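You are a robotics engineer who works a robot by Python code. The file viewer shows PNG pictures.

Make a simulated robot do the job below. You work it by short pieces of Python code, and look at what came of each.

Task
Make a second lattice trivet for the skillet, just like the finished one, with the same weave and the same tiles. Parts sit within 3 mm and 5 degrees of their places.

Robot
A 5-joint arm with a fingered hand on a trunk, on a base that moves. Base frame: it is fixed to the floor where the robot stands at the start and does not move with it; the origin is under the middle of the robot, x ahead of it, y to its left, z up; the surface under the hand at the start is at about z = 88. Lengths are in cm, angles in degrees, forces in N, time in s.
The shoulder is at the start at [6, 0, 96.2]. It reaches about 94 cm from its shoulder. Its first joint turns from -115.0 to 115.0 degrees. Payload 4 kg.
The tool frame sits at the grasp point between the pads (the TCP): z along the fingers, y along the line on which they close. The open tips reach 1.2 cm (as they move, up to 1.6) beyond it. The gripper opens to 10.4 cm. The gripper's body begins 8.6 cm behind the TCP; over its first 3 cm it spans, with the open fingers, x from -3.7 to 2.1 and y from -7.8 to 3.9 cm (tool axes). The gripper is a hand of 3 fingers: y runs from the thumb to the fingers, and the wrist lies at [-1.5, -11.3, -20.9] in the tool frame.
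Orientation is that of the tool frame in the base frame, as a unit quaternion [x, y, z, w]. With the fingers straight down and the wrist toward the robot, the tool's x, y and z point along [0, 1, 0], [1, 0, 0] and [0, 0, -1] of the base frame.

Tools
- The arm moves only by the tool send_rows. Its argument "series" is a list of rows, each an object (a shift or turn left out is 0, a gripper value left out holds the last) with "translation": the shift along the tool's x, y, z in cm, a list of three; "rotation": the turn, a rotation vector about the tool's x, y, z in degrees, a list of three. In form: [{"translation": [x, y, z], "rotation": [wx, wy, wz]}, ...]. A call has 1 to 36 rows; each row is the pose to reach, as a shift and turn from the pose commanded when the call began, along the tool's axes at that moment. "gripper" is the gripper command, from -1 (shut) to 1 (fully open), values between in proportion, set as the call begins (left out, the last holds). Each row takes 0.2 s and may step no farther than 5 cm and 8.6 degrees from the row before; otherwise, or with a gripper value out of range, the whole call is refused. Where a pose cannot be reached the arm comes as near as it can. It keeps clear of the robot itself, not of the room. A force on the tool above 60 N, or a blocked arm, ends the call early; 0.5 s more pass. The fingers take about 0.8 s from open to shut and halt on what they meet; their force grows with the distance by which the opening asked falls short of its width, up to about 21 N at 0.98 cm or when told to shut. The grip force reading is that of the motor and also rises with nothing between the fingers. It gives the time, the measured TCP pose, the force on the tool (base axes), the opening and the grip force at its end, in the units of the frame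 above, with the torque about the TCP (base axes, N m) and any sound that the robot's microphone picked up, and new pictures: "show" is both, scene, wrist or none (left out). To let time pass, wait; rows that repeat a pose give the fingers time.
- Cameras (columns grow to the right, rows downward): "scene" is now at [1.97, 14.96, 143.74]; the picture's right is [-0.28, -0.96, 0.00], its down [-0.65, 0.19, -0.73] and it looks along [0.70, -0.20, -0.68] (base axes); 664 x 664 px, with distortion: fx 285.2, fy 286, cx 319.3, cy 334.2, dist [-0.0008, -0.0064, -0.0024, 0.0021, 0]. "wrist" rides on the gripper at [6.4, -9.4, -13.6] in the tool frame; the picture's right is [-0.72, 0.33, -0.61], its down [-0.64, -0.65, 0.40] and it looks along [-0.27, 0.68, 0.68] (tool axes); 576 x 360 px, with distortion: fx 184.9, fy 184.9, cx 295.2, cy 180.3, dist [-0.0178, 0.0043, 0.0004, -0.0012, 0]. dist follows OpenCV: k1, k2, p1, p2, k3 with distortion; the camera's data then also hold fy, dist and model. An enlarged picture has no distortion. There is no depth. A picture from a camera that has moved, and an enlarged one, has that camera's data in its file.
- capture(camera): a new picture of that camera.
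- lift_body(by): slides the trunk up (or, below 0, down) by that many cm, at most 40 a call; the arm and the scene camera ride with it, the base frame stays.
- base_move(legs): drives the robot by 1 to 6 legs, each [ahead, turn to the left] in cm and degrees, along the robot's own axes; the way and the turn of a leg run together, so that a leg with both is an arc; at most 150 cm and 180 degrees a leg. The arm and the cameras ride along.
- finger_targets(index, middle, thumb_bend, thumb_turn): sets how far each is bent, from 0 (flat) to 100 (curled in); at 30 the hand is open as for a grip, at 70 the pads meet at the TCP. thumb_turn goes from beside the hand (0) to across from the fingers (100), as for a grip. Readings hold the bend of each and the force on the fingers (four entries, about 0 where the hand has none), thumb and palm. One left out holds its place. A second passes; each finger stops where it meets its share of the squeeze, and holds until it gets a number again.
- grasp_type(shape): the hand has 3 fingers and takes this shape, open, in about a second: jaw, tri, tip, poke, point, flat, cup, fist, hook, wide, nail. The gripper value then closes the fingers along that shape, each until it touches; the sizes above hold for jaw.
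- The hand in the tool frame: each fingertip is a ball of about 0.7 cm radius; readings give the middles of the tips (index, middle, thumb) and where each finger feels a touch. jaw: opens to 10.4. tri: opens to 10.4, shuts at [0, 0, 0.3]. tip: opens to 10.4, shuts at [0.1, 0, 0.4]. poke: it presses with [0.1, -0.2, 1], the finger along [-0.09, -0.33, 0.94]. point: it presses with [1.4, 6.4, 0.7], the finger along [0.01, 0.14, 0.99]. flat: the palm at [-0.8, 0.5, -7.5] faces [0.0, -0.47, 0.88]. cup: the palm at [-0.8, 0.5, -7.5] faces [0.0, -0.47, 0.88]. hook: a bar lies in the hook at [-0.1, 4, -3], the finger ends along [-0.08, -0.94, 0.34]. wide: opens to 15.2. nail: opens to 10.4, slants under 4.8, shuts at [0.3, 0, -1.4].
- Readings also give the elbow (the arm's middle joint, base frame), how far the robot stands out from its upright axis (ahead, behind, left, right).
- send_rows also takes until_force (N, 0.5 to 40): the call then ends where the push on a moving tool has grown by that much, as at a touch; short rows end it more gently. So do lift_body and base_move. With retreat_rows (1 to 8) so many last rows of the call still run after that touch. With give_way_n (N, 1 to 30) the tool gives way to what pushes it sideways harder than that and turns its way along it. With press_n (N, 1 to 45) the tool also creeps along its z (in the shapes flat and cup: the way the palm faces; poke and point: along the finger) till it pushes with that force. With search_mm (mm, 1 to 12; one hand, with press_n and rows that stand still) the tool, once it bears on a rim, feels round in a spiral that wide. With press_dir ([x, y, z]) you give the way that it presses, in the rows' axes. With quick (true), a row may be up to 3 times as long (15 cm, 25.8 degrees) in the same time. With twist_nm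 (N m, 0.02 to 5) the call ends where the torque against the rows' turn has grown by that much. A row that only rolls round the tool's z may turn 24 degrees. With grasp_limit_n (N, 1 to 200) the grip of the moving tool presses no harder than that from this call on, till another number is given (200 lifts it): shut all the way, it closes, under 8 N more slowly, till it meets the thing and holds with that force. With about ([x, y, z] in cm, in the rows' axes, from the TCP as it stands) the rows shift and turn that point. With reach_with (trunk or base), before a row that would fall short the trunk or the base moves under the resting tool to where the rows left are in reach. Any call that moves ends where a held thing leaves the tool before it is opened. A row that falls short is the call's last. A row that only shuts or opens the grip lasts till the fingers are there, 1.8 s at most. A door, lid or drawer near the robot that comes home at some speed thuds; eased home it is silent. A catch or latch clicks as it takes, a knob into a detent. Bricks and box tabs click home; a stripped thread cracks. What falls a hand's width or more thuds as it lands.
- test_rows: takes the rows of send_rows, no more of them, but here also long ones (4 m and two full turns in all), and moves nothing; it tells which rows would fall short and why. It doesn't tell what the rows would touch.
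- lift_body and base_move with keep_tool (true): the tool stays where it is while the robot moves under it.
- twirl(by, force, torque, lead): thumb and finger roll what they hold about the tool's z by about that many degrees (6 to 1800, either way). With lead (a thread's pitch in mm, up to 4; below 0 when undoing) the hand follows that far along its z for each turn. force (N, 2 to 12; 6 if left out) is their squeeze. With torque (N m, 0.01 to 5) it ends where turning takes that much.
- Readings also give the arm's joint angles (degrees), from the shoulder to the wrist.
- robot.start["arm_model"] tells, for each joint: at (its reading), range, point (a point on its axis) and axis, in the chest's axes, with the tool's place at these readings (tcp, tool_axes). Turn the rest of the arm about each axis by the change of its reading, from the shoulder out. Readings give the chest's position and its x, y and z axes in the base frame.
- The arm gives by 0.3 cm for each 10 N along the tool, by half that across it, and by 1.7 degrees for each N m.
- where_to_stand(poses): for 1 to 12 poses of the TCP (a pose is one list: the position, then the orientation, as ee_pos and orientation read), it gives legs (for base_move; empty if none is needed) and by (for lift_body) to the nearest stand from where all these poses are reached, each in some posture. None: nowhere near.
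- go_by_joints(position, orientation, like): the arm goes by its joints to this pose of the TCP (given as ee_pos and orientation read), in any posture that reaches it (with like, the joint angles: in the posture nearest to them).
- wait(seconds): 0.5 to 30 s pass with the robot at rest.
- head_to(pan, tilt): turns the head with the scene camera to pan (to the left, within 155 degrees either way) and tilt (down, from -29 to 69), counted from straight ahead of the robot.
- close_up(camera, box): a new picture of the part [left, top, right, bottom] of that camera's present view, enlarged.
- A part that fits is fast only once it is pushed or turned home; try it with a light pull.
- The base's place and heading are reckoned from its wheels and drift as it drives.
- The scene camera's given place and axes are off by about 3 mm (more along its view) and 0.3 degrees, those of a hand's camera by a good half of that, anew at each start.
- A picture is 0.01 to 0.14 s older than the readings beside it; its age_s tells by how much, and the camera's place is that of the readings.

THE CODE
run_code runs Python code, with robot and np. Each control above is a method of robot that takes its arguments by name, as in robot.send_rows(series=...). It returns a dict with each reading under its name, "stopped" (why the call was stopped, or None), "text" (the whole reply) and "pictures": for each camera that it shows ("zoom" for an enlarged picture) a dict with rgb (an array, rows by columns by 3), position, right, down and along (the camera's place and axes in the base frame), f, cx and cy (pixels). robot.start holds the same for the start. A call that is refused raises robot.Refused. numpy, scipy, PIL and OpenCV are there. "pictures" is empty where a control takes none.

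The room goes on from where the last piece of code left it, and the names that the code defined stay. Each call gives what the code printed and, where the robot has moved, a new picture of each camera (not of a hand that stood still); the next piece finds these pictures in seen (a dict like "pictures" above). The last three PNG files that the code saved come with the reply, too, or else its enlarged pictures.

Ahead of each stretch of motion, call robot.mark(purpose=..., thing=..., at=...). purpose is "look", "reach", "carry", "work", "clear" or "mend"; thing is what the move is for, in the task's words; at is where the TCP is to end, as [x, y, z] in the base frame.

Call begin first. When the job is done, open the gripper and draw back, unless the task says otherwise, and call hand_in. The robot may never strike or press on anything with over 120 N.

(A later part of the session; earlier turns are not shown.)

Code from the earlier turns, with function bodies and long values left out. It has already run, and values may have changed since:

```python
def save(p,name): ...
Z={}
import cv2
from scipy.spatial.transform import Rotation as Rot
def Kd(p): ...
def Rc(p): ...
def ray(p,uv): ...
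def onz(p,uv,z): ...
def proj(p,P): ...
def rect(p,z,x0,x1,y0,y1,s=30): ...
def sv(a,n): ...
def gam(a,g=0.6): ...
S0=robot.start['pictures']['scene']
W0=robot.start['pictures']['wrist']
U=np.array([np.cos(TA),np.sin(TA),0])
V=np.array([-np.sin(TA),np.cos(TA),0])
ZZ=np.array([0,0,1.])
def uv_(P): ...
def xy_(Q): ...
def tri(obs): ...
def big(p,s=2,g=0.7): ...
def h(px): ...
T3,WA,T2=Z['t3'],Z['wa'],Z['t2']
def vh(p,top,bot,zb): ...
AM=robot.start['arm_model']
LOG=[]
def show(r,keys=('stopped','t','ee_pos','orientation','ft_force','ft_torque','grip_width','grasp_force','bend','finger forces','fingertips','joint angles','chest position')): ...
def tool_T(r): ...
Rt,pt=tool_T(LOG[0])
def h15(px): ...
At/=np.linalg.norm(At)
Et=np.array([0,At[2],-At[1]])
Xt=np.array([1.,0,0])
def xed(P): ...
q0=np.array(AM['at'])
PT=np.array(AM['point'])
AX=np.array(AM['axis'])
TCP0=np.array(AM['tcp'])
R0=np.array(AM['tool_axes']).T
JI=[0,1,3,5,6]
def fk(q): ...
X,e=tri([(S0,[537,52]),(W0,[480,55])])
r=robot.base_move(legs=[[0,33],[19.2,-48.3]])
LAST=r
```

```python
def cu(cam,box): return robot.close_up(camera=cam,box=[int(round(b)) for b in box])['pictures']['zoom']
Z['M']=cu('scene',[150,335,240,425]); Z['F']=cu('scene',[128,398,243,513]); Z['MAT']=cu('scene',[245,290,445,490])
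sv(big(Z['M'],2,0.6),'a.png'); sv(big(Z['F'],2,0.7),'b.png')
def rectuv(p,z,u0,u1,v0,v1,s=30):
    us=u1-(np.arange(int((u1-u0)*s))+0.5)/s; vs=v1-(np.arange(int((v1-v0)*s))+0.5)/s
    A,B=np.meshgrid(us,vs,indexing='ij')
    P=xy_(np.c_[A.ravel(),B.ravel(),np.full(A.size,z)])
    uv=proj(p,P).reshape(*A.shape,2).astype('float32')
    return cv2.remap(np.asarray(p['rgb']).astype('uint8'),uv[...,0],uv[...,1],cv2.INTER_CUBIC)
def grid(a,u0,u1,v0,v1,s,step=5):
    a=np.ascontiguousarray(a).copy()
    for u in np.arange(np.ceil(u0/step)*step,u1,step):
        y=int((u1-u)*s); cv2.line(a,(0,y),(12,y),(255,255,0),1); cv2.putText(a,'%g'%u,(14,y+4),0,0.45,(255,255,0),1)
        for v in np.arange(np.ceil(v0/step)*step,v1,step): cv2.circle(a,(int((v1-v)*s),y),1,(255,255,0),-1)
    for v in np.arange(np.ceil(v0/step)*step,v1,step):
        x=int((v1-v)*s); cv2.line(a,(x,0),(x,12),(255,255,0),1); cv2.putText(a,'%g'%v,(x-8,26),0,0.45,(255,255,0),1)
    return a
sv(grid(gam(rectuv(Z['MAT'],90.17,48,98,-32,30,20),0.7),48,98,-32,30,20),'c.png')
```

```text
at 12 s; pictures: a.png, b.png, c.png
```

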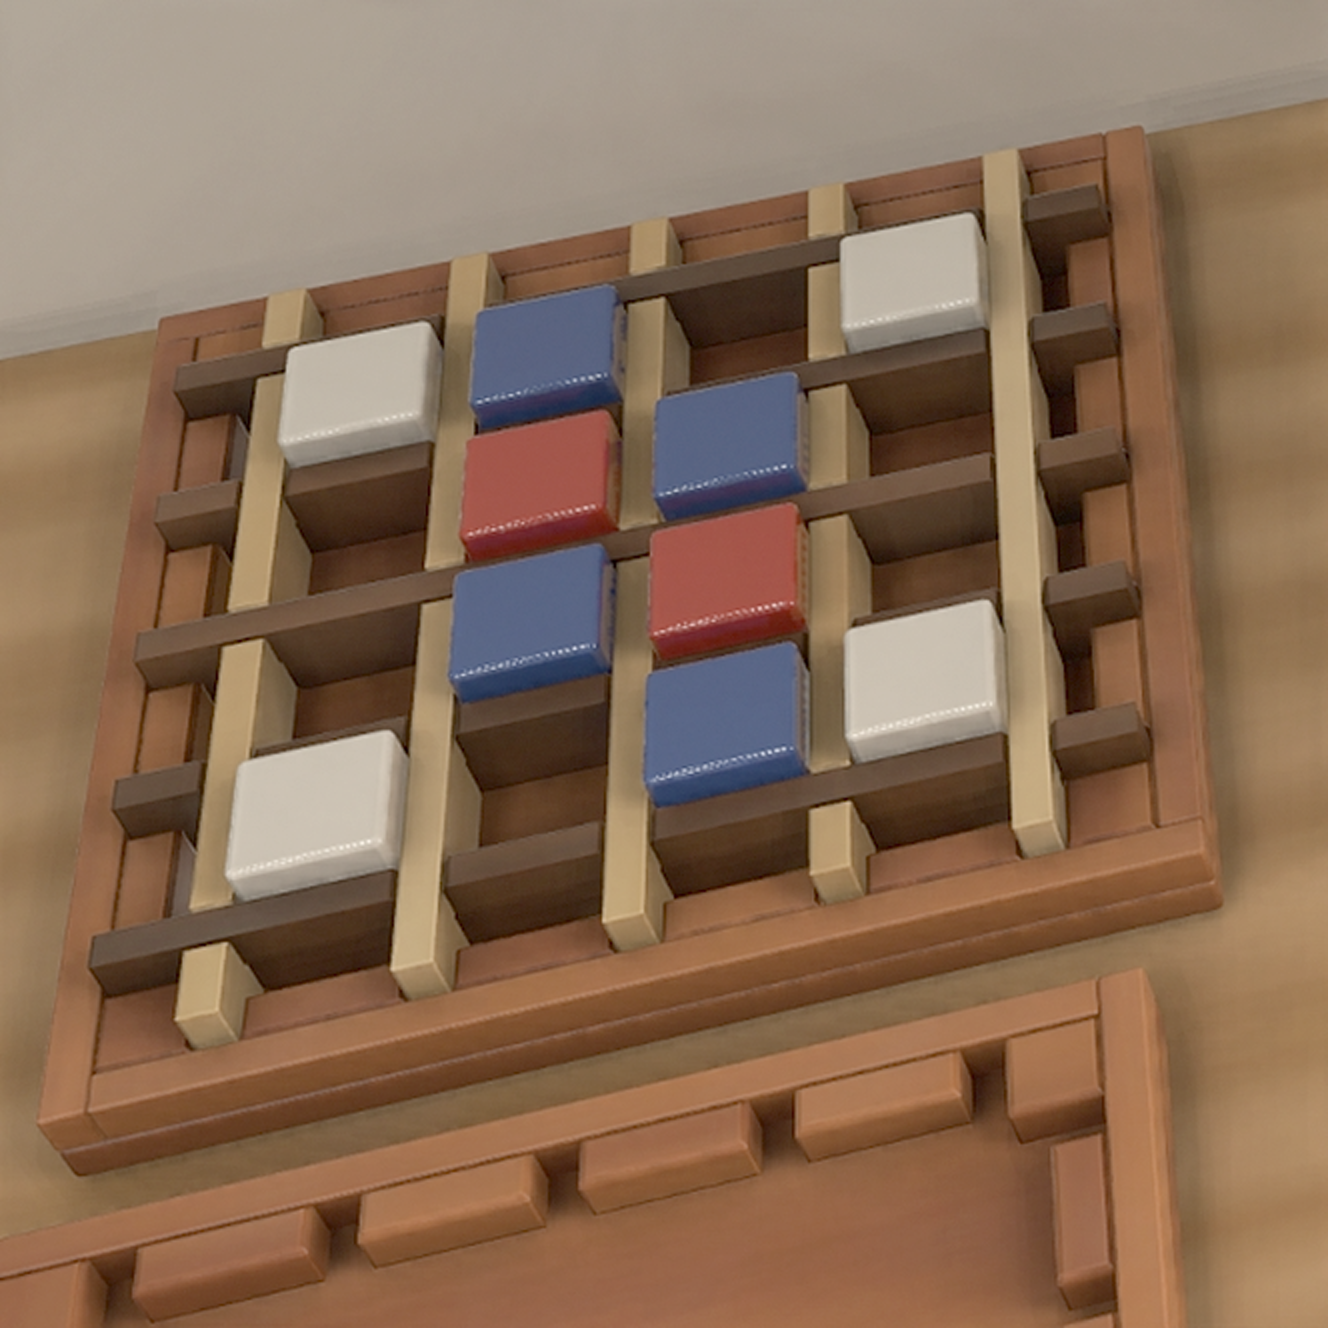

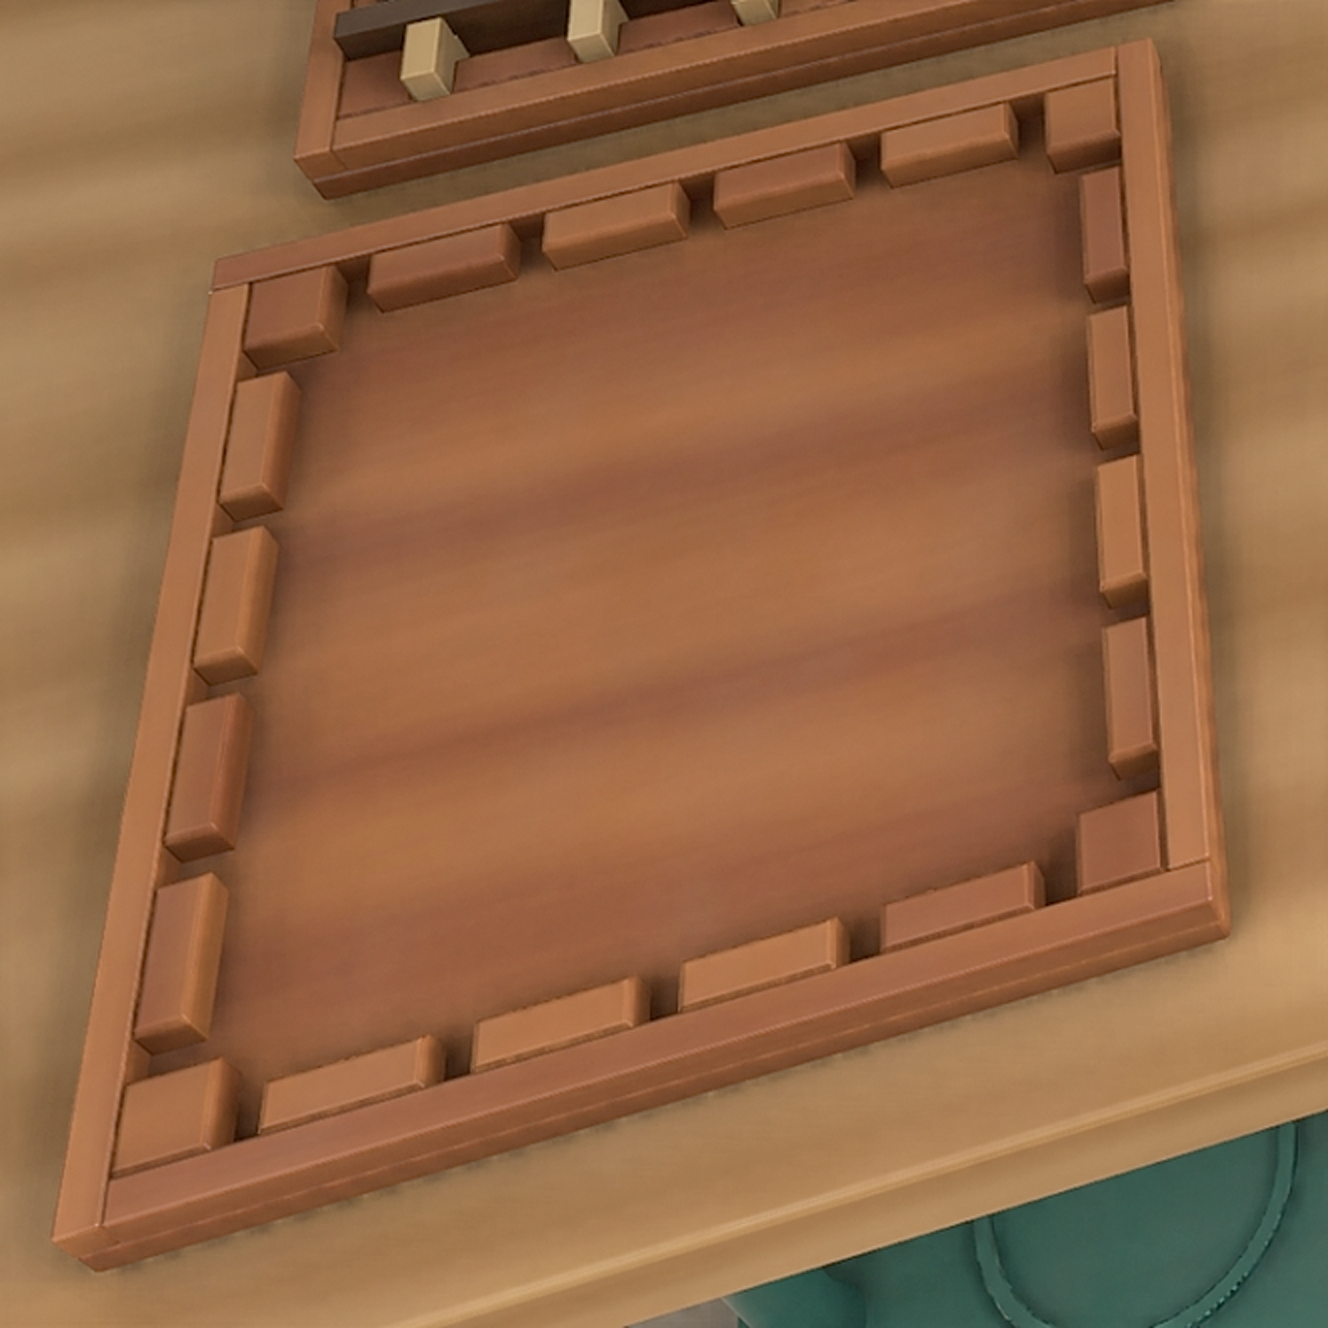

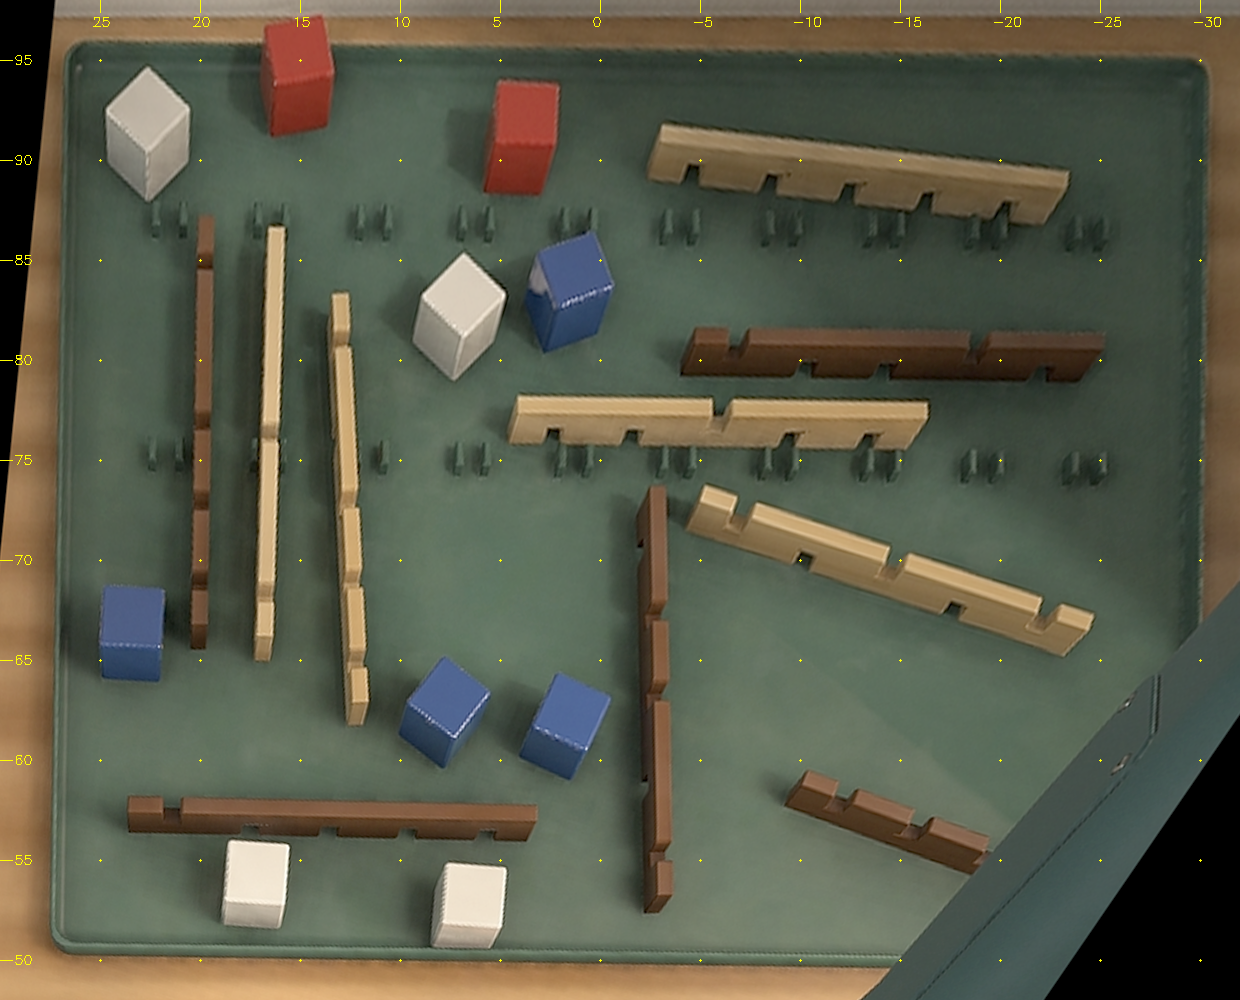

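```python
from scipy.optimize import least_squares
from scipy.spatial.transform import Slerp
At=np.array([0,0.6018,0.7986]); At/=np.linalg.norm(At); Et=np.array([0,At[2],-At[1]])
B_=np.array([Xt,Et,At]).T   # xed -> tool
GP=np.array([-0.3,-1.25,-1.5])  # grip point in xed
def scara(Q,phi,gp=None):
    gp=GP if gp is None else np.array(gp,float)
    f=np.radians(phi); e=np.cos(f)*U+np.sin(f)*V; x=np.cross(e,-ZZ)
    W=np.array([x,e,-ZZ]).T
    return W@B_.T, xy_(np.array(Q,float))-W@gp
def unscara(R,p,gp=None):
    gp=GP if gp is None else np.array(gp,float)
    W=R@B_; e=W[:,1]
    return uv_(p+W@gp), np.degrees(np.arctan2(e@V,e@U)), np.degrees([W[:,2]@U,W[:,2]@V])
def chest(r):
    A=np.array(r['chest axes'],float); A=A if A[0,1]*np.sin(np.radians(r['robot x, y, heading'][2]))>=0 else A.T
    return A.T,np.array(r['chest position'],float)
CH=chest(LAST)
def fkw(q):
    R,p=fk(q); return CH[0]@R,CH[0]@p+CH[1]
def full(x): q=np.zeros(7); q[JI]=x; return q
def ik(R,p,qi):
    def f(x):
        Rq,pq=fkw(full(x)); return np.r_[pq-p,20*Rot.from_matrix(R@Rq.T).as_rotvec()]
    lo=[AM['range'][j][0] for j in JI]; hi=[AM['range'][j][1] for j in JI]
    s=least_squares(f,np.clip(np.array(qi,float)[JI],np.array(lo)+.1,np.array(hi)-.1),bounds=(lo,hi)); return full(s.x),np.linalg.norm(s.fun)
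R_,p_=fkw(LAST['joint angles']); Rm,pm=tool_T(LAST); print(p_-pm,np.degrees(Rot.from_matrix(R_@Rm.T).as_rotvec()))
CMD=[Rm,pm]
def rows_of(poses):
    Rb,pb=CMD
    return [dict(translation=(Rb.T@(p-pb)).round(4).tolist(),rotation=np.degrees(Rot.from_matrix(Rb.T@R).as_rotvec()).round(4).tolist()) for R,p in poses]
def timed(fun,vmax=4.0,wmax=7.5,acc=0.35,nmin=1):
    ss=np.linspace(0,1,241); P=[fun(s) for s in ss]
    c=np.array([0]+[max(np.linalg.norm(P[i+1][1]-P[i][1])/vmax,np.degrees(Rot.from_matrix(P[i][0].T@P[i+1][0]).magnitude())/wmax) for i in range(240)]).cumsum()
    L=c[-1]
    if L<1e-6: return [P[-1]]
    vp=min(1,np.sqrt(L*acc)); ta=vp/acc; T=L/vp+ta; n=max(nmin,int(np.ceil(T))); out=[]
    for k in range(1,n+1):
        t=T*k/n
        d=0.5*acc*t*t if t<ta else (L-0.5*acc*(T-t)**2 if t>T-ta else vp*(t-ta/2))
        out.append(fun(np.interp(d,c,ss)))
    return out
def send(poses,**kw):
    global LAST,CMD
    while len(poses):
        part,poses=poses[:36],poses[36:]
        r=robot.send_rows(series=rows_of(part),**kw); LAST=r
        if r['stopped']: print('STOPPED',r['stopped']); CMD=list(tool_T(r)); break
        CMD=list(part[-1])
    return r
def stat(r=None):
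    r=r or LAST; Q,ph,ti=unscara(*tool_T(r)); Qc,pc,_=unscara(*CMD)
    print('t',r['t'],'grip',Q,'phi %.2f'%ph,'tilt',ti,'cmd',Qc,'%.2f'%pc,'F',r.get('mean force',r['ft_force']),'q',r['joint angles'],'chest z',r['chest position'][2])
    print('  bend',r['bend'],'ff',r['finger forces'],'tips',xed(r['fingertips']).round(2).tolist())
print(uv_(onz(WA,h([[370,420],[356,435],[765,643],[757,657]]),90.17)))
print('shoulder',uv_(CH[1]+CH[0]@[6,0,0]))
Qh=[56.0,-17.7,95.0]; ph=-23
Rh,p_h=scara(Qh,ph); qh,e=ik(Rh,p_h,[40,30,0,100,0,50,-15]); print(qh,e)
qa=np.array(LAST['joint angles'])
def jpath(qa,qb,Ra,pa,Rb,pb):
    R1,p1=fkw(qa); R2,p2=fkw(qb)
    def f(s):
        R,p=fkw(qa+(qb-qa)*s)
        return R,p+(pa-p1)*(1-s)+(pb-p2)*s
    return f
path=timed(jpath(qa,qh,*CMD,Rh,p_h))
for R,p in path: print(uv_(p),end=' ')
print(len(path)); print(robot.test_rows(series=rows_of(path))['text'])
```

```text
[-0.23  0.08  0.03] [-0.06 -0.11 -0.05]
[[ 59.85 -10.13  90.17]
 [ 59.29  -9.91  90.17]
 [ 52.69 -29.21  90.17]
 [ 52.18 -28.93  90.17]]
shoulder [ 22.76   7.52 114.09]
[ 36.84  30.75   0.   108.2    0.    41.03 -14.19] 0.0019131179029027079
[ 75.   -27.06 137.65] [ 75.14 -27.34 135.62] [ 75.21 -27.68 132.23] [ 75.   -27.88 128.29] [ 74.5  -27.85 124.37] [ 73.72 -27.62 120.5 ] [ 72.66 -27.18 116.72] [ 71.33 -26.54 113.05] [ 69.76 -25.7  109.52] [ 67.96 -24.68 106.16] [ 65.94 -23.47 102.98] [ 63.72 -22.1  100.01] [ 61.32 -20.57  97.27] [ 59.12 -19.14  95.1 ] [ 57.74 -18.22  93.89] [ 57.27 -17.91  93.5 ] 16
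every row is in reach
fingertips at the last pose, as now bent (base frame): [[56.8, -36.1, 89.4], [54.9, -37.3, 88.7], [46.9, -28.9, 96.9]]
at 12 s; pictures: scene, wrist
```

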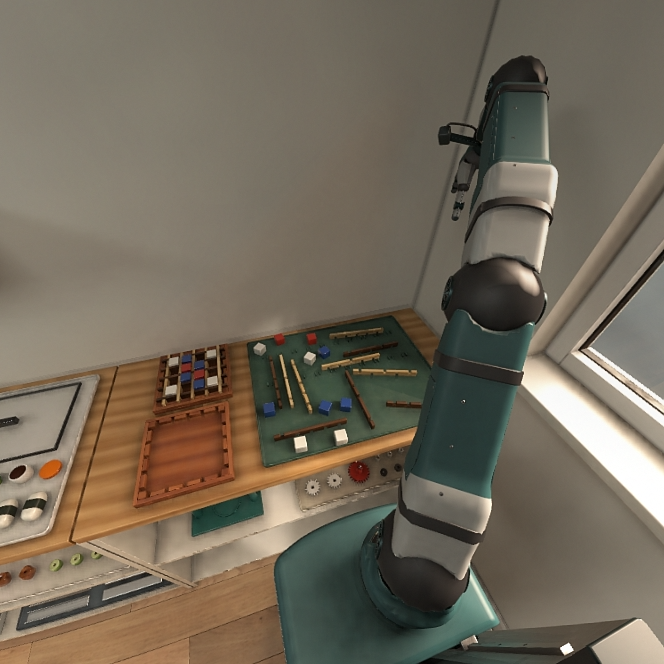

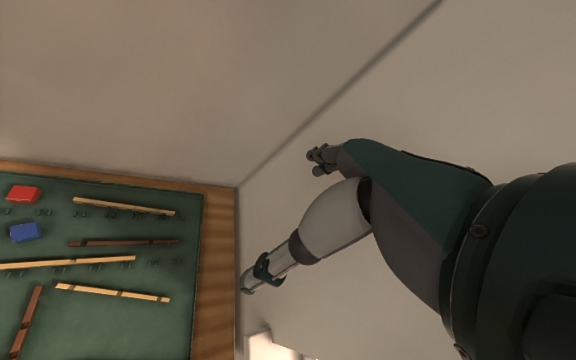

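```python
def mark(purpose,thing,p): robot.mark(purpose=purpose,thing=thing,at=[round(float(c),1) for c in p])
def fingers(**kw):
    global LAST
    LAST=robot.finger_targets(**kw); return LAST
Qh=[56.7,-17.7,94.5]; ph=-20.5
Rh,p_h=scara(Qh,ph); qh,e=ik(Rh,p_h,qh)
mark('reach','dark strip with five top notches',p_h)
robot.grasp_type(shape='jaw')
r=send(timed(jpath(qa,qh,*CMD,Rh,p_h))[:-1]+[(Rh,p_h)],gripper=-0.45); stat()
r=fingers(index=79,middle=78,thumb_bend=44,thumb_turn=100); stat()
W=robot.capture(camera='wrist')['pictures']['wrist']
Z['a']=cu('wrist',[130,90,400,340]); sv(big(Z['a'],2,0.7),'a.png')
```

```text
t 16.6 grip [ 56.58 -17.71  94.42] phi -20.35 tilt [ 0.09 -0.12] cmd [ 56.7 -17.7  94.5] -20.50 F [0.7, -0.6, 0.1] q [36.2, 31.7, 0.0, 107.6, 0.0, 40.6, -16.1] chest z 114.09
  bend [59.0, 59.0, 59.0, 100.0] ff [0.1, 0.0, 0.1, 0.0, 0.0, 0.0] tips [[0.58, 1.48, 1.68], [-1.16, 1.43, 1.61], [-0.03, -1.98, -1.06]]
t 17.9 grip [ 56.6  -17.7   94.43] phi -20.35 tilt [ 0.09 -0.12] cmd [ 56.7 -17.7  94.5] -20.50 F [0.0, -0.04, -0.01] q [36.2, 31.7, 0.0, 107.6, 0.0, 40.5, -16.0] chest z 114.09
  bend [79.0, 78.0, 55.0, 100.0] ff [0.0, 0.0, 0.0, 0.1, 0.1, 0.0] tips [[0.5, -0.15, -1.63], [-1.06, 0.12, -1.36], [0.01, -3.54, -2.35]]
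at 18 s; pictures: scene, wrist, a.png
```

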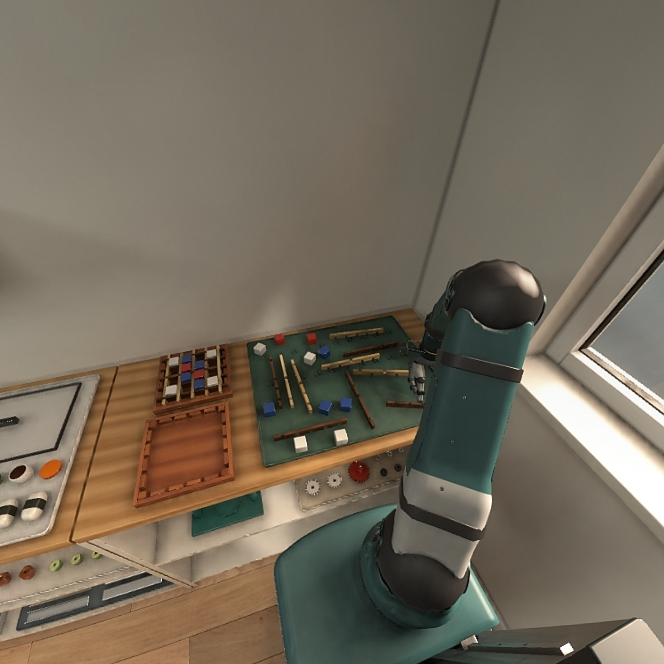

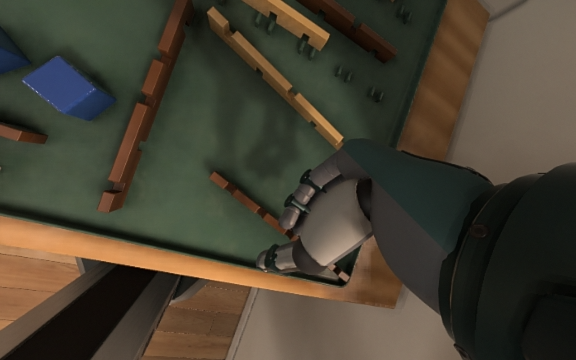

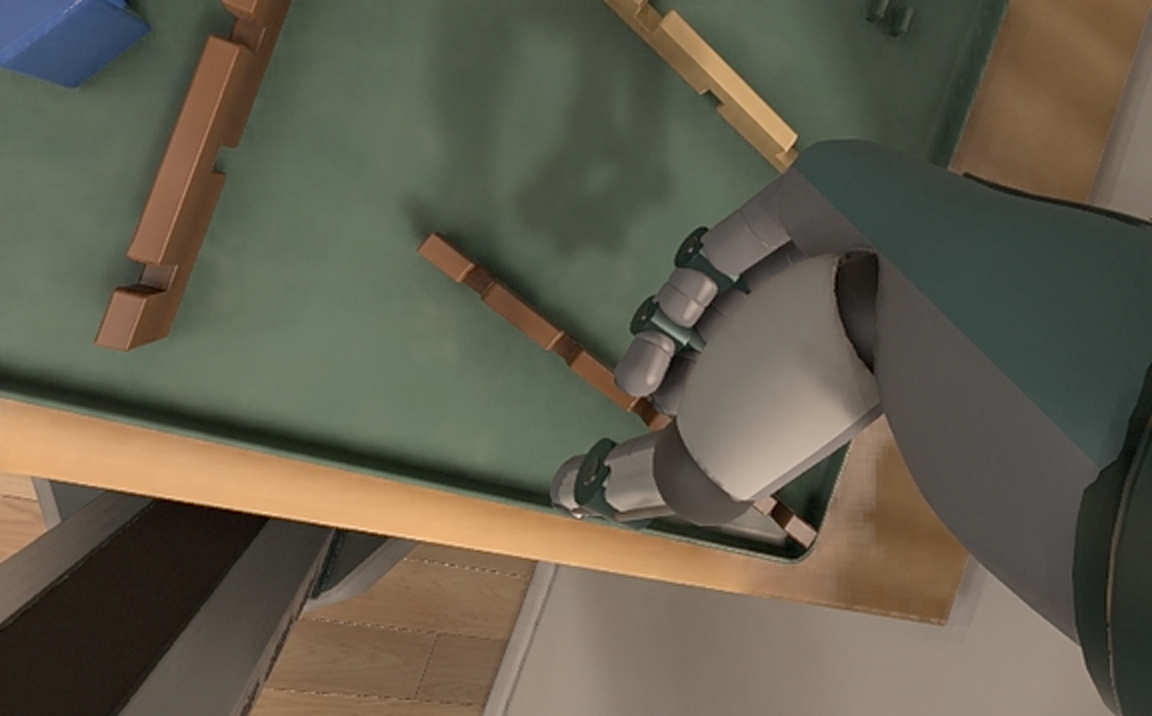

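```python
from scipy.ndimage import map_coordinates, gaussian_filter
SL,ST,SH,NW=20.5,0.8,2.0,0.96
def strip_model(pat,L=None):
    # origin: middle of top face; X along (pattern order = increasing X), Y across, Z up
    L=L or SL; cs=[-8,-4,0,4,8]; top=[(-L/2,0)]; bot=[(-L/2,-SH)]; boxes=[]; x=-L/2
    for c,k in zip(cs,pat):
        a,b=c-NW/2,c+NW/2; boxes.append(([x,-ST/2,-SH],[a,ST/2,0])); x=b
        if k=='U': top+=[(a,0),(a,-SH/2),(b,-SH/2),(b,0)]; boxes.append(([a,-ST/2,-SH],[b,ST/2,-SH/2]))
        else: bot+=[(a,-SH),(a,-SH/2),(b,-SH/2),(b,-SH)]; boxes.append(([a,-ST/2,-SH/2],[b,ST/2,0]))
    boxes.append(([x,-ST/2,-SH],[L/2,ST/2,0]))
    poly=top+[(L/2,0),(L/2,-SH)]+bot[::-1]; E=[]
    for i,(a,b) in enumerate(poly):
        c,d=poly[(i+1)%len(poly)]
        for y in(-ST/2,ST/2): E.append(([a,y,b],[c,y,d]))
        E.append(([a,-ST/2,b],[a,ST/2,b]))
    return dict(E=np.array(E,float),B=np.array(boxes,float))
def box_model(boxes):
    E=[]
    for lo,hi in boxes:
        for ax in range(3):
            o=[i for i in range(3) if i!=ax]
            for i in(0,1):
                for j in(0,1):
                    a=[0,0,0]; a[o[0]]=(lo,hi)[i][o[0]]; a[o[1]]=(lo,hi)[j][o[1]]; b=list(a); a[ax]=lo[ax]; b[ax]=hi[ax]; E.append((a,b))
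    return dict(E=np.array(E,float),B=np.array(boxes,float))
TUV=np.array([U,V,ZZ]).T
def pose(x):
    # x: u,v,z,yaw(of model X from +u),pitch(about Y),roll(about X)
    return TUV@Rot.from_euler('ZYX',x[3:6],degrees=True).as_matrix(), xy_(np.array(x[:3],float))
def samples(M,step=0.2,trim=0.15):
    P=[];D=[]
    for a,b in M['E']:
        l=np.linalg.norm(b-a); n=max(1,int((l-2*trim)/step)+1); d=(b-a)/l
        for t in (np.linspace(trim,l-trim,n) if n>1 else [l/2]): P.append(a+d*t); D.append(d)
    return np.array(P),np.array(D)
def hidden(Pw,o,M,x,eps=0.015):
    R,t=pose(x); P=(Pw-t)@R; c=(o-t)@R; d=c-P; d[np.abs(d)<1e-9]=1e-9; hid=np.zeros(len(P),bool)
    for lo,hi in M['B']:
        l=lo+np.array([0 if M.get('join',True) else eps,eps,eps]); u_=hi-np.array([0 if M.get('join',True) else eps,eps,eps])
        t1=(l-P)/d; t2=(u_-P)/d; tn=np.minimum(t1,t2).max(1); tf=np.maximum(t1,t2).min(1)
        hid|=(tf>np.maximum(tn,0)+0.04/np.linalg.norm(d,axis=1))&(tn<1)
    return hid
HAND=np.array([[576,150],[470,160],[400,150],[352,134],[335,148],[300,168],[283,192],[275,215],[280,232],[286,236],[272,240],[256,243],[251,262],[260,277],[300,277],[318,277],[368,240],[400,270],[436,320],[445,360],[576,360]],float)
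def handmask(p,Pw):
    if p.get('cam')!='wrist': return np.zeros(len(Pw),bool)
    q=dict(W0); q.update({k:p[k] for k in('position','right','down','along')}); uv=proj(q,Pw)
    return np.array([cv2.pointPolygonTest(HAND.astype('float32'),(float(a),float(b)),False)>=0 for a,b in uv])
def cu(cam,box):
    p=robot.close_up(camera=cam,box=[int(round(b)) for b in box])['pictures']['zoom']; p['cam']=cam; return p
def grads(p):
    if 'G' not in p:
        a=np.sqrt(np.asarray(p['rgb'],float)/255)*255
        p['G']=[[gaussian_filter(a[...,c],1.0,order=o) for c in range(3)] for o in((0,1),(1,0))]
    return p['G']
def vis(p,M,x,occ=()):
    P,D=samples(M,M.get('step',0.2)); R,t=pose(x); Pw=P@R.T+t; o=np.array(p['position'])
    ok=~hidden(Pw,o,M,x)&~handmask(p,Pw)
    for M2,x2 in occ: ok&=~hidden(Pw,o,M2,x2)
    uv=proj(p,Pw); H,Wd=p['rgb'].shape[:2]
    ok&=(uv[:,0]>4)&(uv[:,0]<Wd-5)&(uv[:,1]>4)&(uv[:,1]<H-5)&((Pw-o)@np.array(p['along'])>1)
    return P[ok],D[ok]
def fit(ps,M,x0,free=(0,1,3),ks=(10,7,5,3,2.5,2),occ=(),prior=None,verbose=False):
    x=np.array(x0,float); free=list(free)
    for k in ks:
        obs=[]
        for p in ps:
            P,D=vis(p,M,x,occ)
            if not len(P): continue
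            R,t=pose(x); a=proj(p,P@R.T+t); b=proj(p,(P+0.1*D)@R.T+t); T=b-a; ln=np.linalg.norm(T,axis=1); T/=ln[:,None]+1e-9; N=np.c_[-T[:,1],T[:,0]]
            ds=np.arange(-k,k+.01,0.25); S=a[:,None]+ds[None,:,None]*N[:,None]; G=grads(p)
            g=np.sqrt(sum((map_coordinates(G[0][c],[S[...,1],S[...,0]],order=1)*N[:,0:1]+map_coordinates(G[1][c],[S[...,1],S[...,0]],order=1)*N[:,1:2])**2 for c in range(3)))
            pk=(g[:,1:-1]>=g[:,:-2])&(g[:,1:-1]>=g[:,2:]); sc=np.where(pk,g[:,1:-1],0)*np.exp(-0.5*(ds[1:-1]/(0.8*k))**2)
            i=sc.argmax(1); gm=g[np.arange(len(g)),i+1]*(sc.max(1)>0); w=np.sqrt(np.clip(gm/8,0,1))*(gm>1.5)*np.clip(ln/np.median(ln),0,1)
            obs.append((p,P,N,a+ds[i+1][:,None]*N,w))
        def f(y):
            xx=x.copy(); xx[free]=y; R,t=pose(xx)
            res=[((proj(p,P@R.T+t)-q)*N).sum(1)*w for p,P,N,q,w in obs]
            if prior is not None: res.append((y-np.array(x0,float)[free])*np.array(prior)[free])
            return np.concatenate(res)
        s=least_squares(f,x[free],loss='soft_l1',f_scale=0.7); x[free]=s.x
    if verbose: print('fit',x,'n',len(s.fun),'rms %.2f'%np.sqrt(np.mean(s.fun**2)))
    return x
def over(p,items,s=2,g=0.7,occ=None):
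    a=np.ascontiguousarray(big(p,s,g)); cols=[(0,255,255),(255,0,255),(255,255,0),(0,255,0)]
    for i,(M,x) in enumerate(items):
        P,D=vis(p,M,x,[it for j,it in enumerate(items) if j!=i]); R,t=pose(x)
        if len(P):
            for u,v in (proj(p,P@R.T+t)+0.5)*s-0.5: cv2.circle(a,(int(round(u)),int(round(v))),1,cols[i%4],-1)
    return a
def zoom_on(cam,Pw,margin=8):
    q=robot.capture(camera=cam)['pictures'][cam]; uv=proj(q,Pw); H,Wd=q['rgb'].shape[:2]
    lo=np.clip(uv.min(0)-margin,0,[Wd-20,H-20]); hi=np.clip(uv.max(0)+margin,20,[Wd,H])
    return cu(cam,[lo[0],lo[1],hi[0],hi[1]])
def spts(x,xs):
    R,t=pose(x); return np.array([[a,y,z] for a in xs for y in(-.6,.6) for z in(0,-2)])@R.T+t
PAT=dict(D1='BUUBU',D2='UUUUU',D3='BBBBU',D4='UUUBU',D5='BUBBU',L1='UBUBU',L2='BBUBB',L3='BBUBU',L4='UBUUU',L5='BBBBB')
SM={k:strip_model(v) for k,v in PAT.items()}
XS=dict(D2=[56.0,-19.55,90.17,-110.5,0,0],D1=[63.6,-2.85,90.17,181,0,0])
pa=zoom_on('wrist',spts(XS['D2'],[-10.3,0])); pb=zoom_on('wrist',spts(XS['D2'],[4,10.3]),12)
pc=zoom_on('wrist',spts(XS['D1'],[-3,10.3]))
x=fit([pa,pb],SM['D2'],XS['D2'],free=(0,1,3),ks=(20,14,10,7,5,3),verbose=True)
x=fit([pa,pb],SM['D2'],x,free=(0,1,2,3),ks=(5,4,3,3),verbose=True)
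x1=fit([pc],SM['D1'],XS['D1'],free=(0,1,3),ks=(14,10,7,5,3),verbose=True)
x1=fit([pc],SM['D1'],x1,free=(0,1,2,3),ks=(5,4,3,3),verbose=True)
sv(over(pa,[(SM['D2'],x)]),'a.png'); sv(over(pb,[(SM['D2'],x)]),'b.png'); sv(over(pc,[(SM['D1'],x1)]),'c.png')
```

```text
fit [  55.6   -19.71   90.17 -110.5     0.      0.  ] n 244 rms 0.74
fit [  55.59  -19.71   90.1  -110.5     0.      0.  ] n 244 rms 0.71
fit [ 63.55  -3.    90.17 181.     0.     0.  ] n 288 rms 0.68
fit [ 63.54  -2.94  90.03 181.01   0.     0.  ] n 288 rms 0.63
at 18 s; pictures: a.png, b.png, c.png
```

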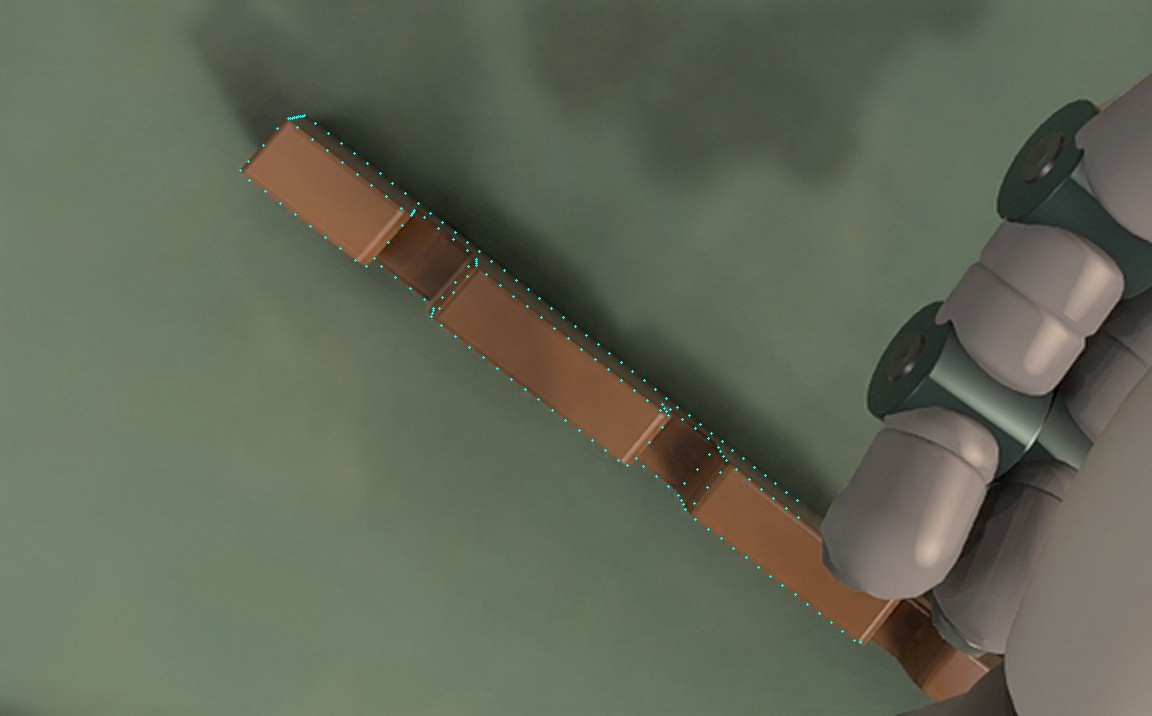

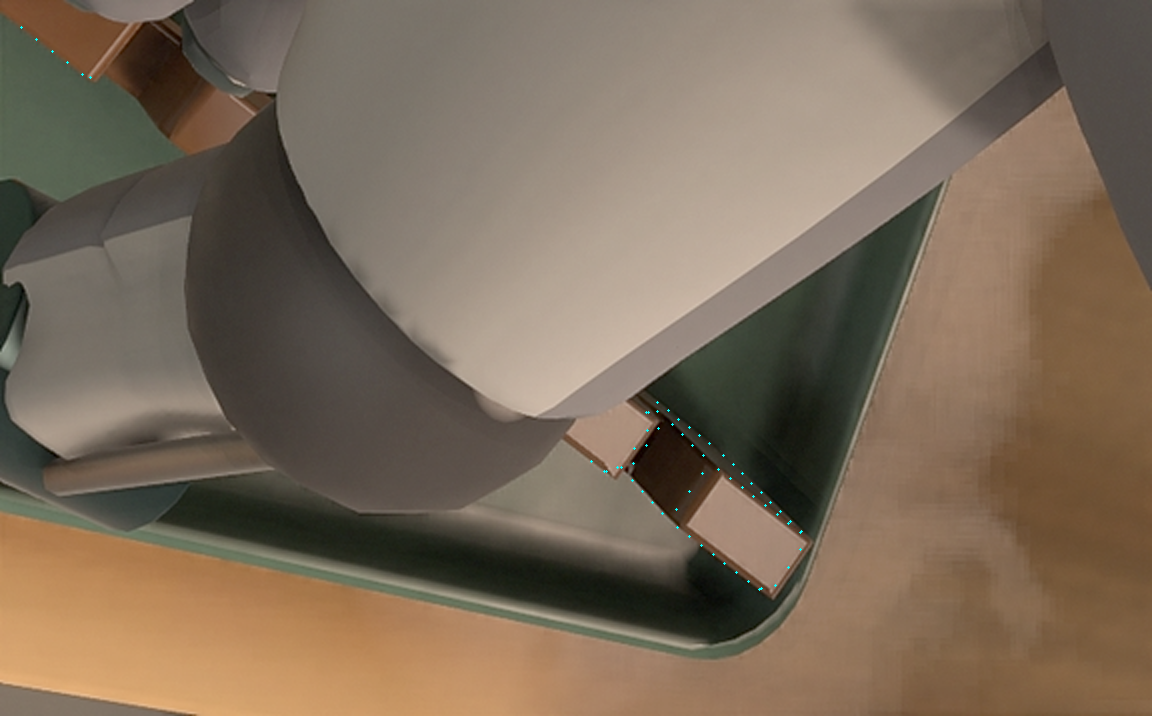

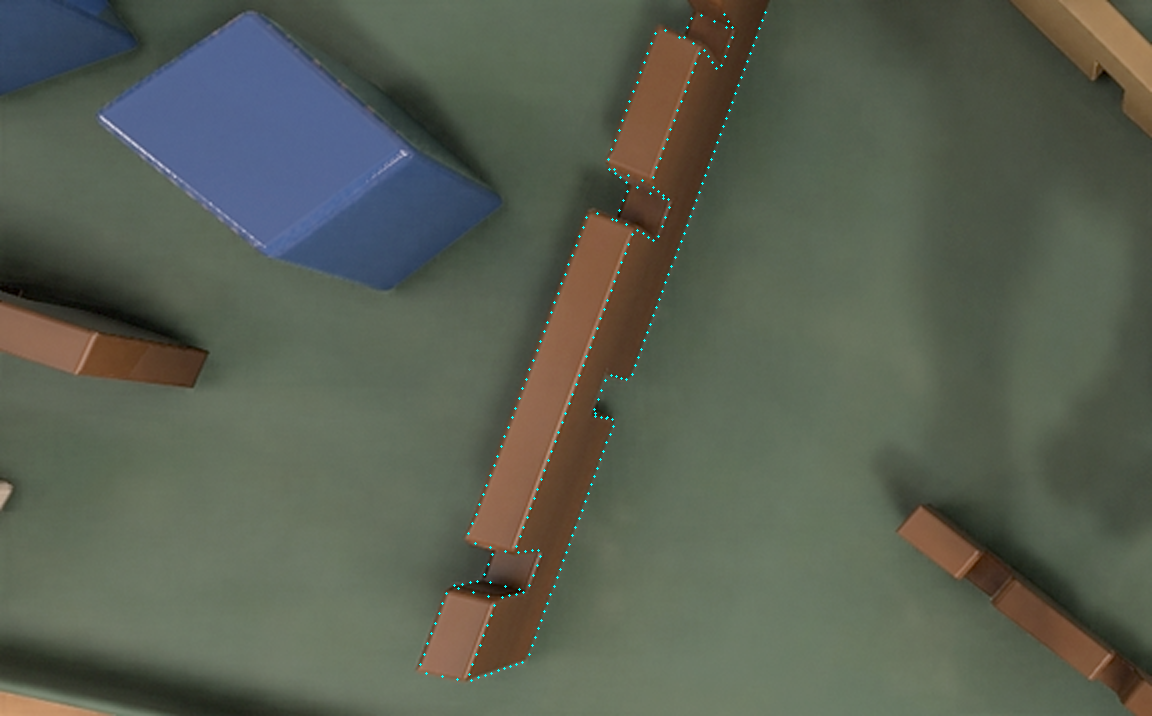

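```python
XS['D2']=x
def tipsw(r=None):
    r=r or LAST; R,p=tool_T(r); return np.array(r['fingertips'])@R.T+p
def drawtips(a,p,s=2,rad=0.7):
    for T in tipsw():
        d=T-np.array(p['position']); d/=np.linalg.norm(d); e1=np.cross(d,[0.3,0.5,0.8]); e1/=np.linalg.norm(e1); e2=np.cross(d,e1)
        for u,v in (proj(p,[T+rad*(np.cos(t)*e1+np.sin(t)*e2) for t in np.linspace(0,6.28,30)])+.5)*s-.5: cv2.circle(a,(int(u),int(v)),1,(255,255,0),-1)
    return a
pw=cu('wrist',[235,195,345,280]); sv(drawtips(big(pw,2,0.6),pw),'a.png')
ps=zoom_on('scene',np.r_[tipsw(),spts(x,[-10.3,0])],10)
xs=fit([ps],SM['D2'],x,free=(0,1),ks=(20,14,10,7,5,3),verbose=True)
sv(drawtips(over(ps,[(SM['D2'],x)],g=0.6),ps),'b.png')
```

```text
fit [  55.55  -19.87   90.1  -110.5     0.      0.  ] n 264 rms 0.75
at 18 s; pictures: a.png, b.png
```

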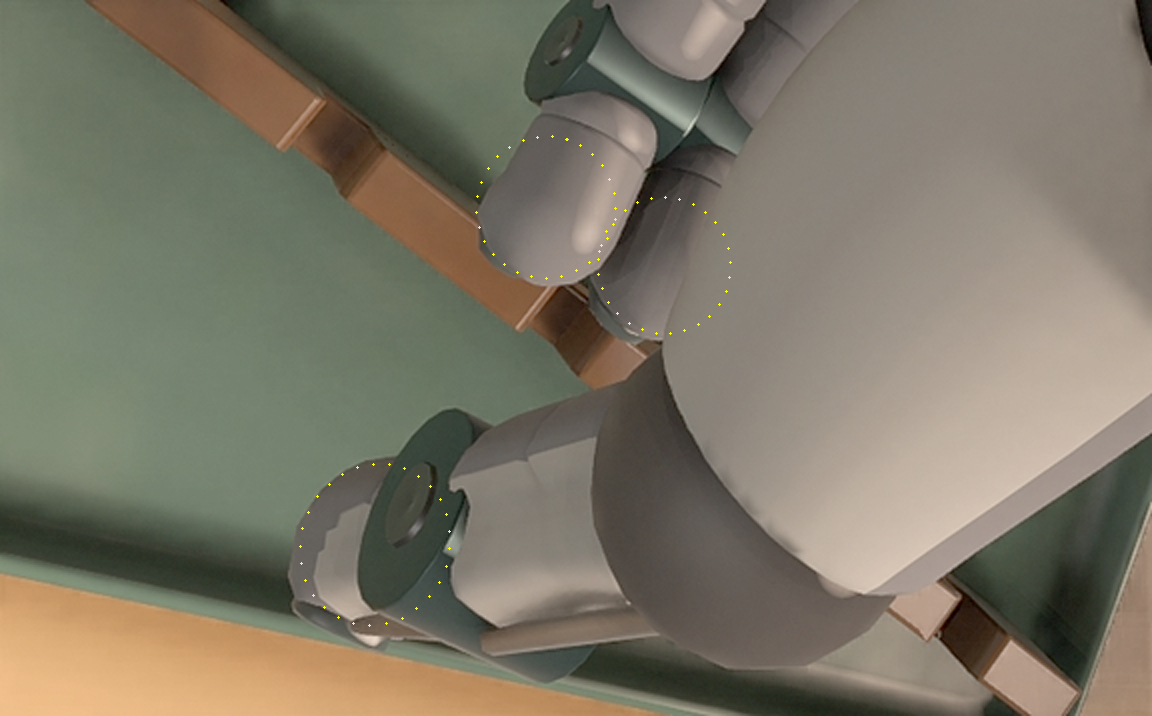

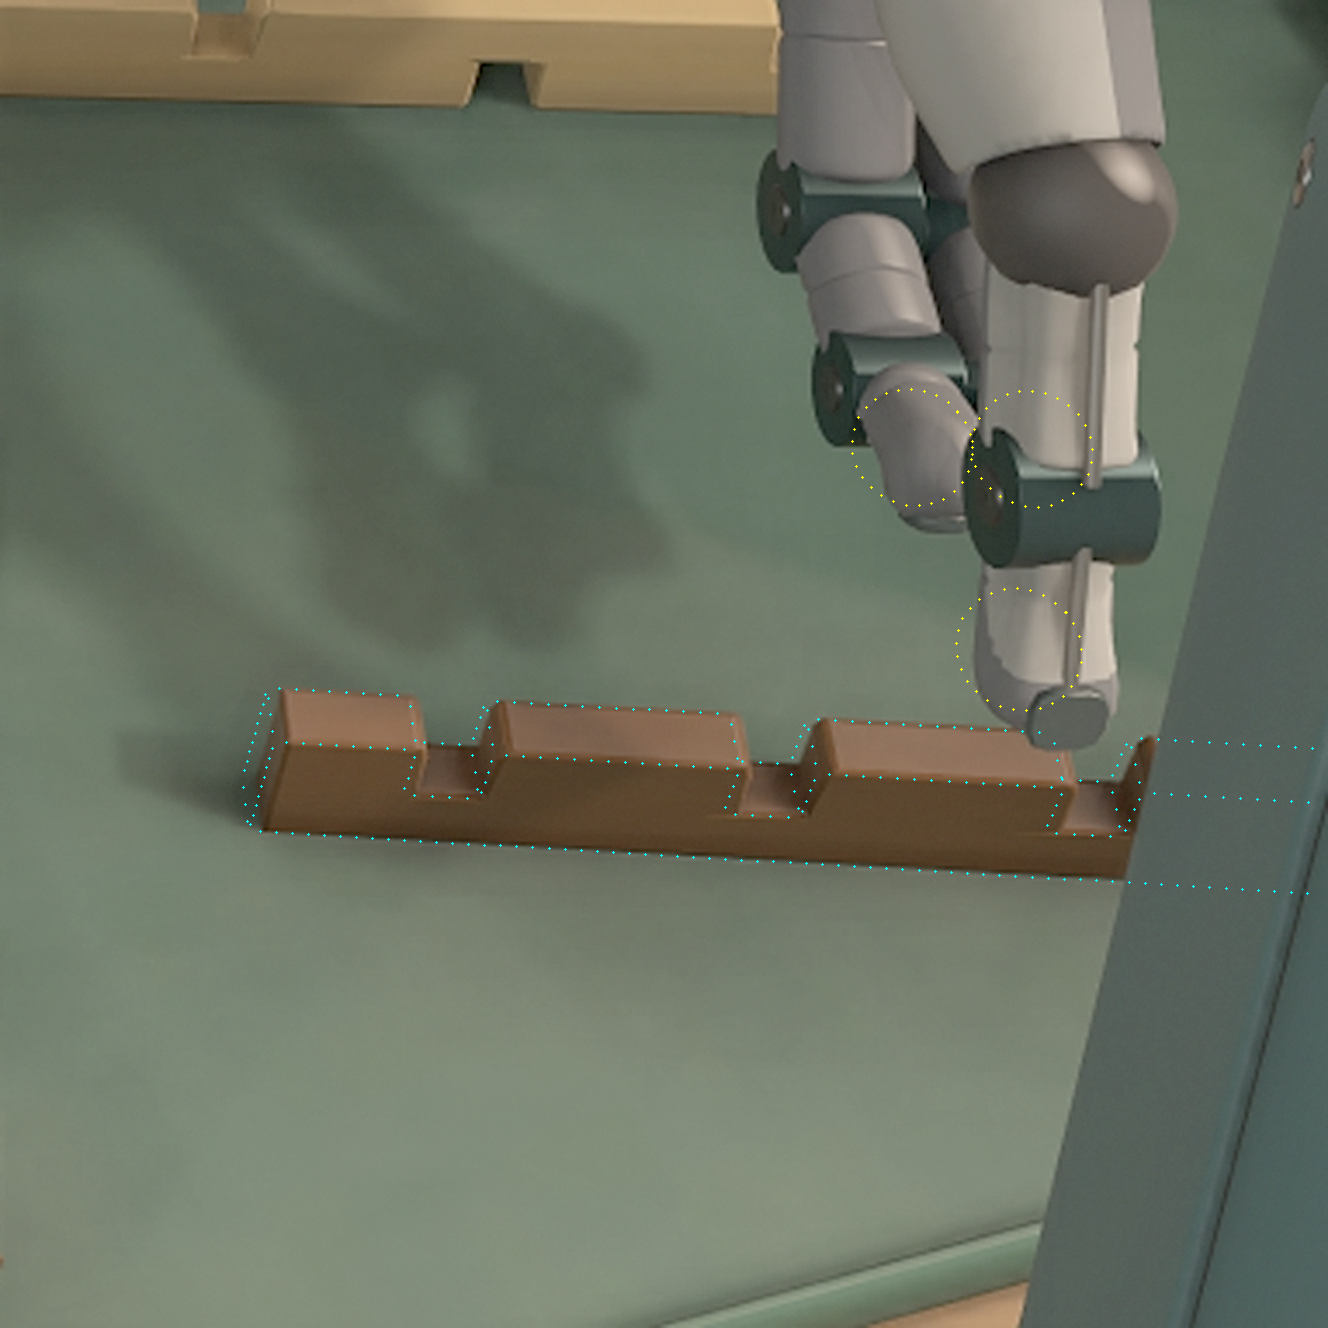

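```python
from scipy.interpolate import PchipInterpolator
GP=np.array([-0.46,-1.17,-2.1]); DPH=9.0   # grip point = middle of the strip's top face; strip normal = e turned by DPH
def cur(): 
    Q,ph,_=unscara(*CMD); return np.r_[Q,ph]
def spath(way,**kw):
    Wp=np.array(way,float); d=np.r_[0,np.cumsum(np.sqrt(np.maximum(np.linalg.norm(np.diff(Wp[:,:3],axis=0),axis=1),np.abs(np.diff(Wp[:,3]))*0.3))+1e-6)]
    sp=PchipInterpolator(d/d[-1],Wp,axis=0)
    return timed(lambda s:(lambda w:scara(w[:3],w[3]))(sp(s)),**kw)
def dirv(a): return np.array([np.cos(np.radians(a)),np.sin(np.radians(a)),0])
def grasp_pose(x,s,side):
    # s: offset along model X; side=+1: fingers on the model's +Y side
    n=x[3]+90*side
    return np.r_[np.array(x[:3])+s*dirv(x[3]),n-DPH],dirv(n)
def offs():
    Q,ph,_=unscara(*tool_T(LAST)); c=cur(); d=np.r_[Q,ph]-c; d[3]=(d[3]+180)%360-180; return d
g,n=grasp_pose(XS['D2'],-2,1); print(g,n,offs())
g0=g-offs(); n4=np.r_[n,0]
mark('reach','dark strip with five top notches',scara(g0[:3],g0[3])[1])
send(spath([cur(),g0+0.4*n4+[0,0,1.6,0],g0+0.35*n4+[0,0,0.3,0],g0],vmax=1.5,acc=0.4)); stat()
def look(name,x0=None,free=(0,1,2,3),ks=(14,10,7,5,4,3),occ=(),extra=(),img=True,verbose=True):
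    x0=np.array(XS[name] if x0 is None else x0,float)
    R,p=tool_T(LAST); sg=1 if (pose(x0)[0][:,0]@R[:,0])>0 else -1
    pa=zoom_on('wrist',spts(x0,[sg*10.4,0])); pb=zoom_on('wrist',spts(x0,[-sg*3,-sg*10.4]),12)
    x=fit([pa,pb],SM[name],x0,free=[f for f in free if f in(0,1,3)],ks=ks[:3],occ=occ)
    x=fit([pa,pb],SM[name],x,free=free,ks=ks[2:]+(3,),occ=occ,verbose=verbose)
    if img: sv(over(pa,[(SM[name],x)]+list(extra)),'a.png'); sv(over(pb,[(SM[name],x)]+list(extra)),'b.png')
    return x,pa,pb
x,pa,pb=look('D2')
def inhand(x):
    R,p=tool_T(LAST); Ro,t=pose(x); Wm=R@B_
    return Wm.T@Ro, Wm.T@(t-p)
print(inhand(x))
```

```text
[ 56.29 -17.84  90.1  -29.5 ] [ 0.94 -0.35  0.  ] [-0.1  -0.   -0.07  0.15]
t 19.6 grip [ 56.69 -18.    90.71] phi -29.56 tilt [ 1.17 -0.94] cmd [ 56.39 -17.84  90.17] -29.65 F [4.4, 2.4, 17.4] q [37.1, 36.7, 0.0, 108.3, 0.0, 33.6, -8.0] chest z 114.12
  bend [79.0, 79.0, 54.0, 99.0] ff [0.1, 17.5, 0.1, 0.0, 0.0, 0.2] tips [[0.5, -0.15, -1.63], [-0.91, 0.02, -1.57], [0.01, -3.54, -2.35]]
fit [  55.58  -19.62   90.05 -110.47    0.      0.  ] n 281 rms 0.98
(array([[-0.99,  0.16, -0.  ],
       [ 0.16,  0.99,  0.03],
       [ 0.01,  0.02, -1.  ]]), array([-2.41, -1.36, -1.43]))
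at 20 s; pictures: scene, wrist, a.png, b.png
```

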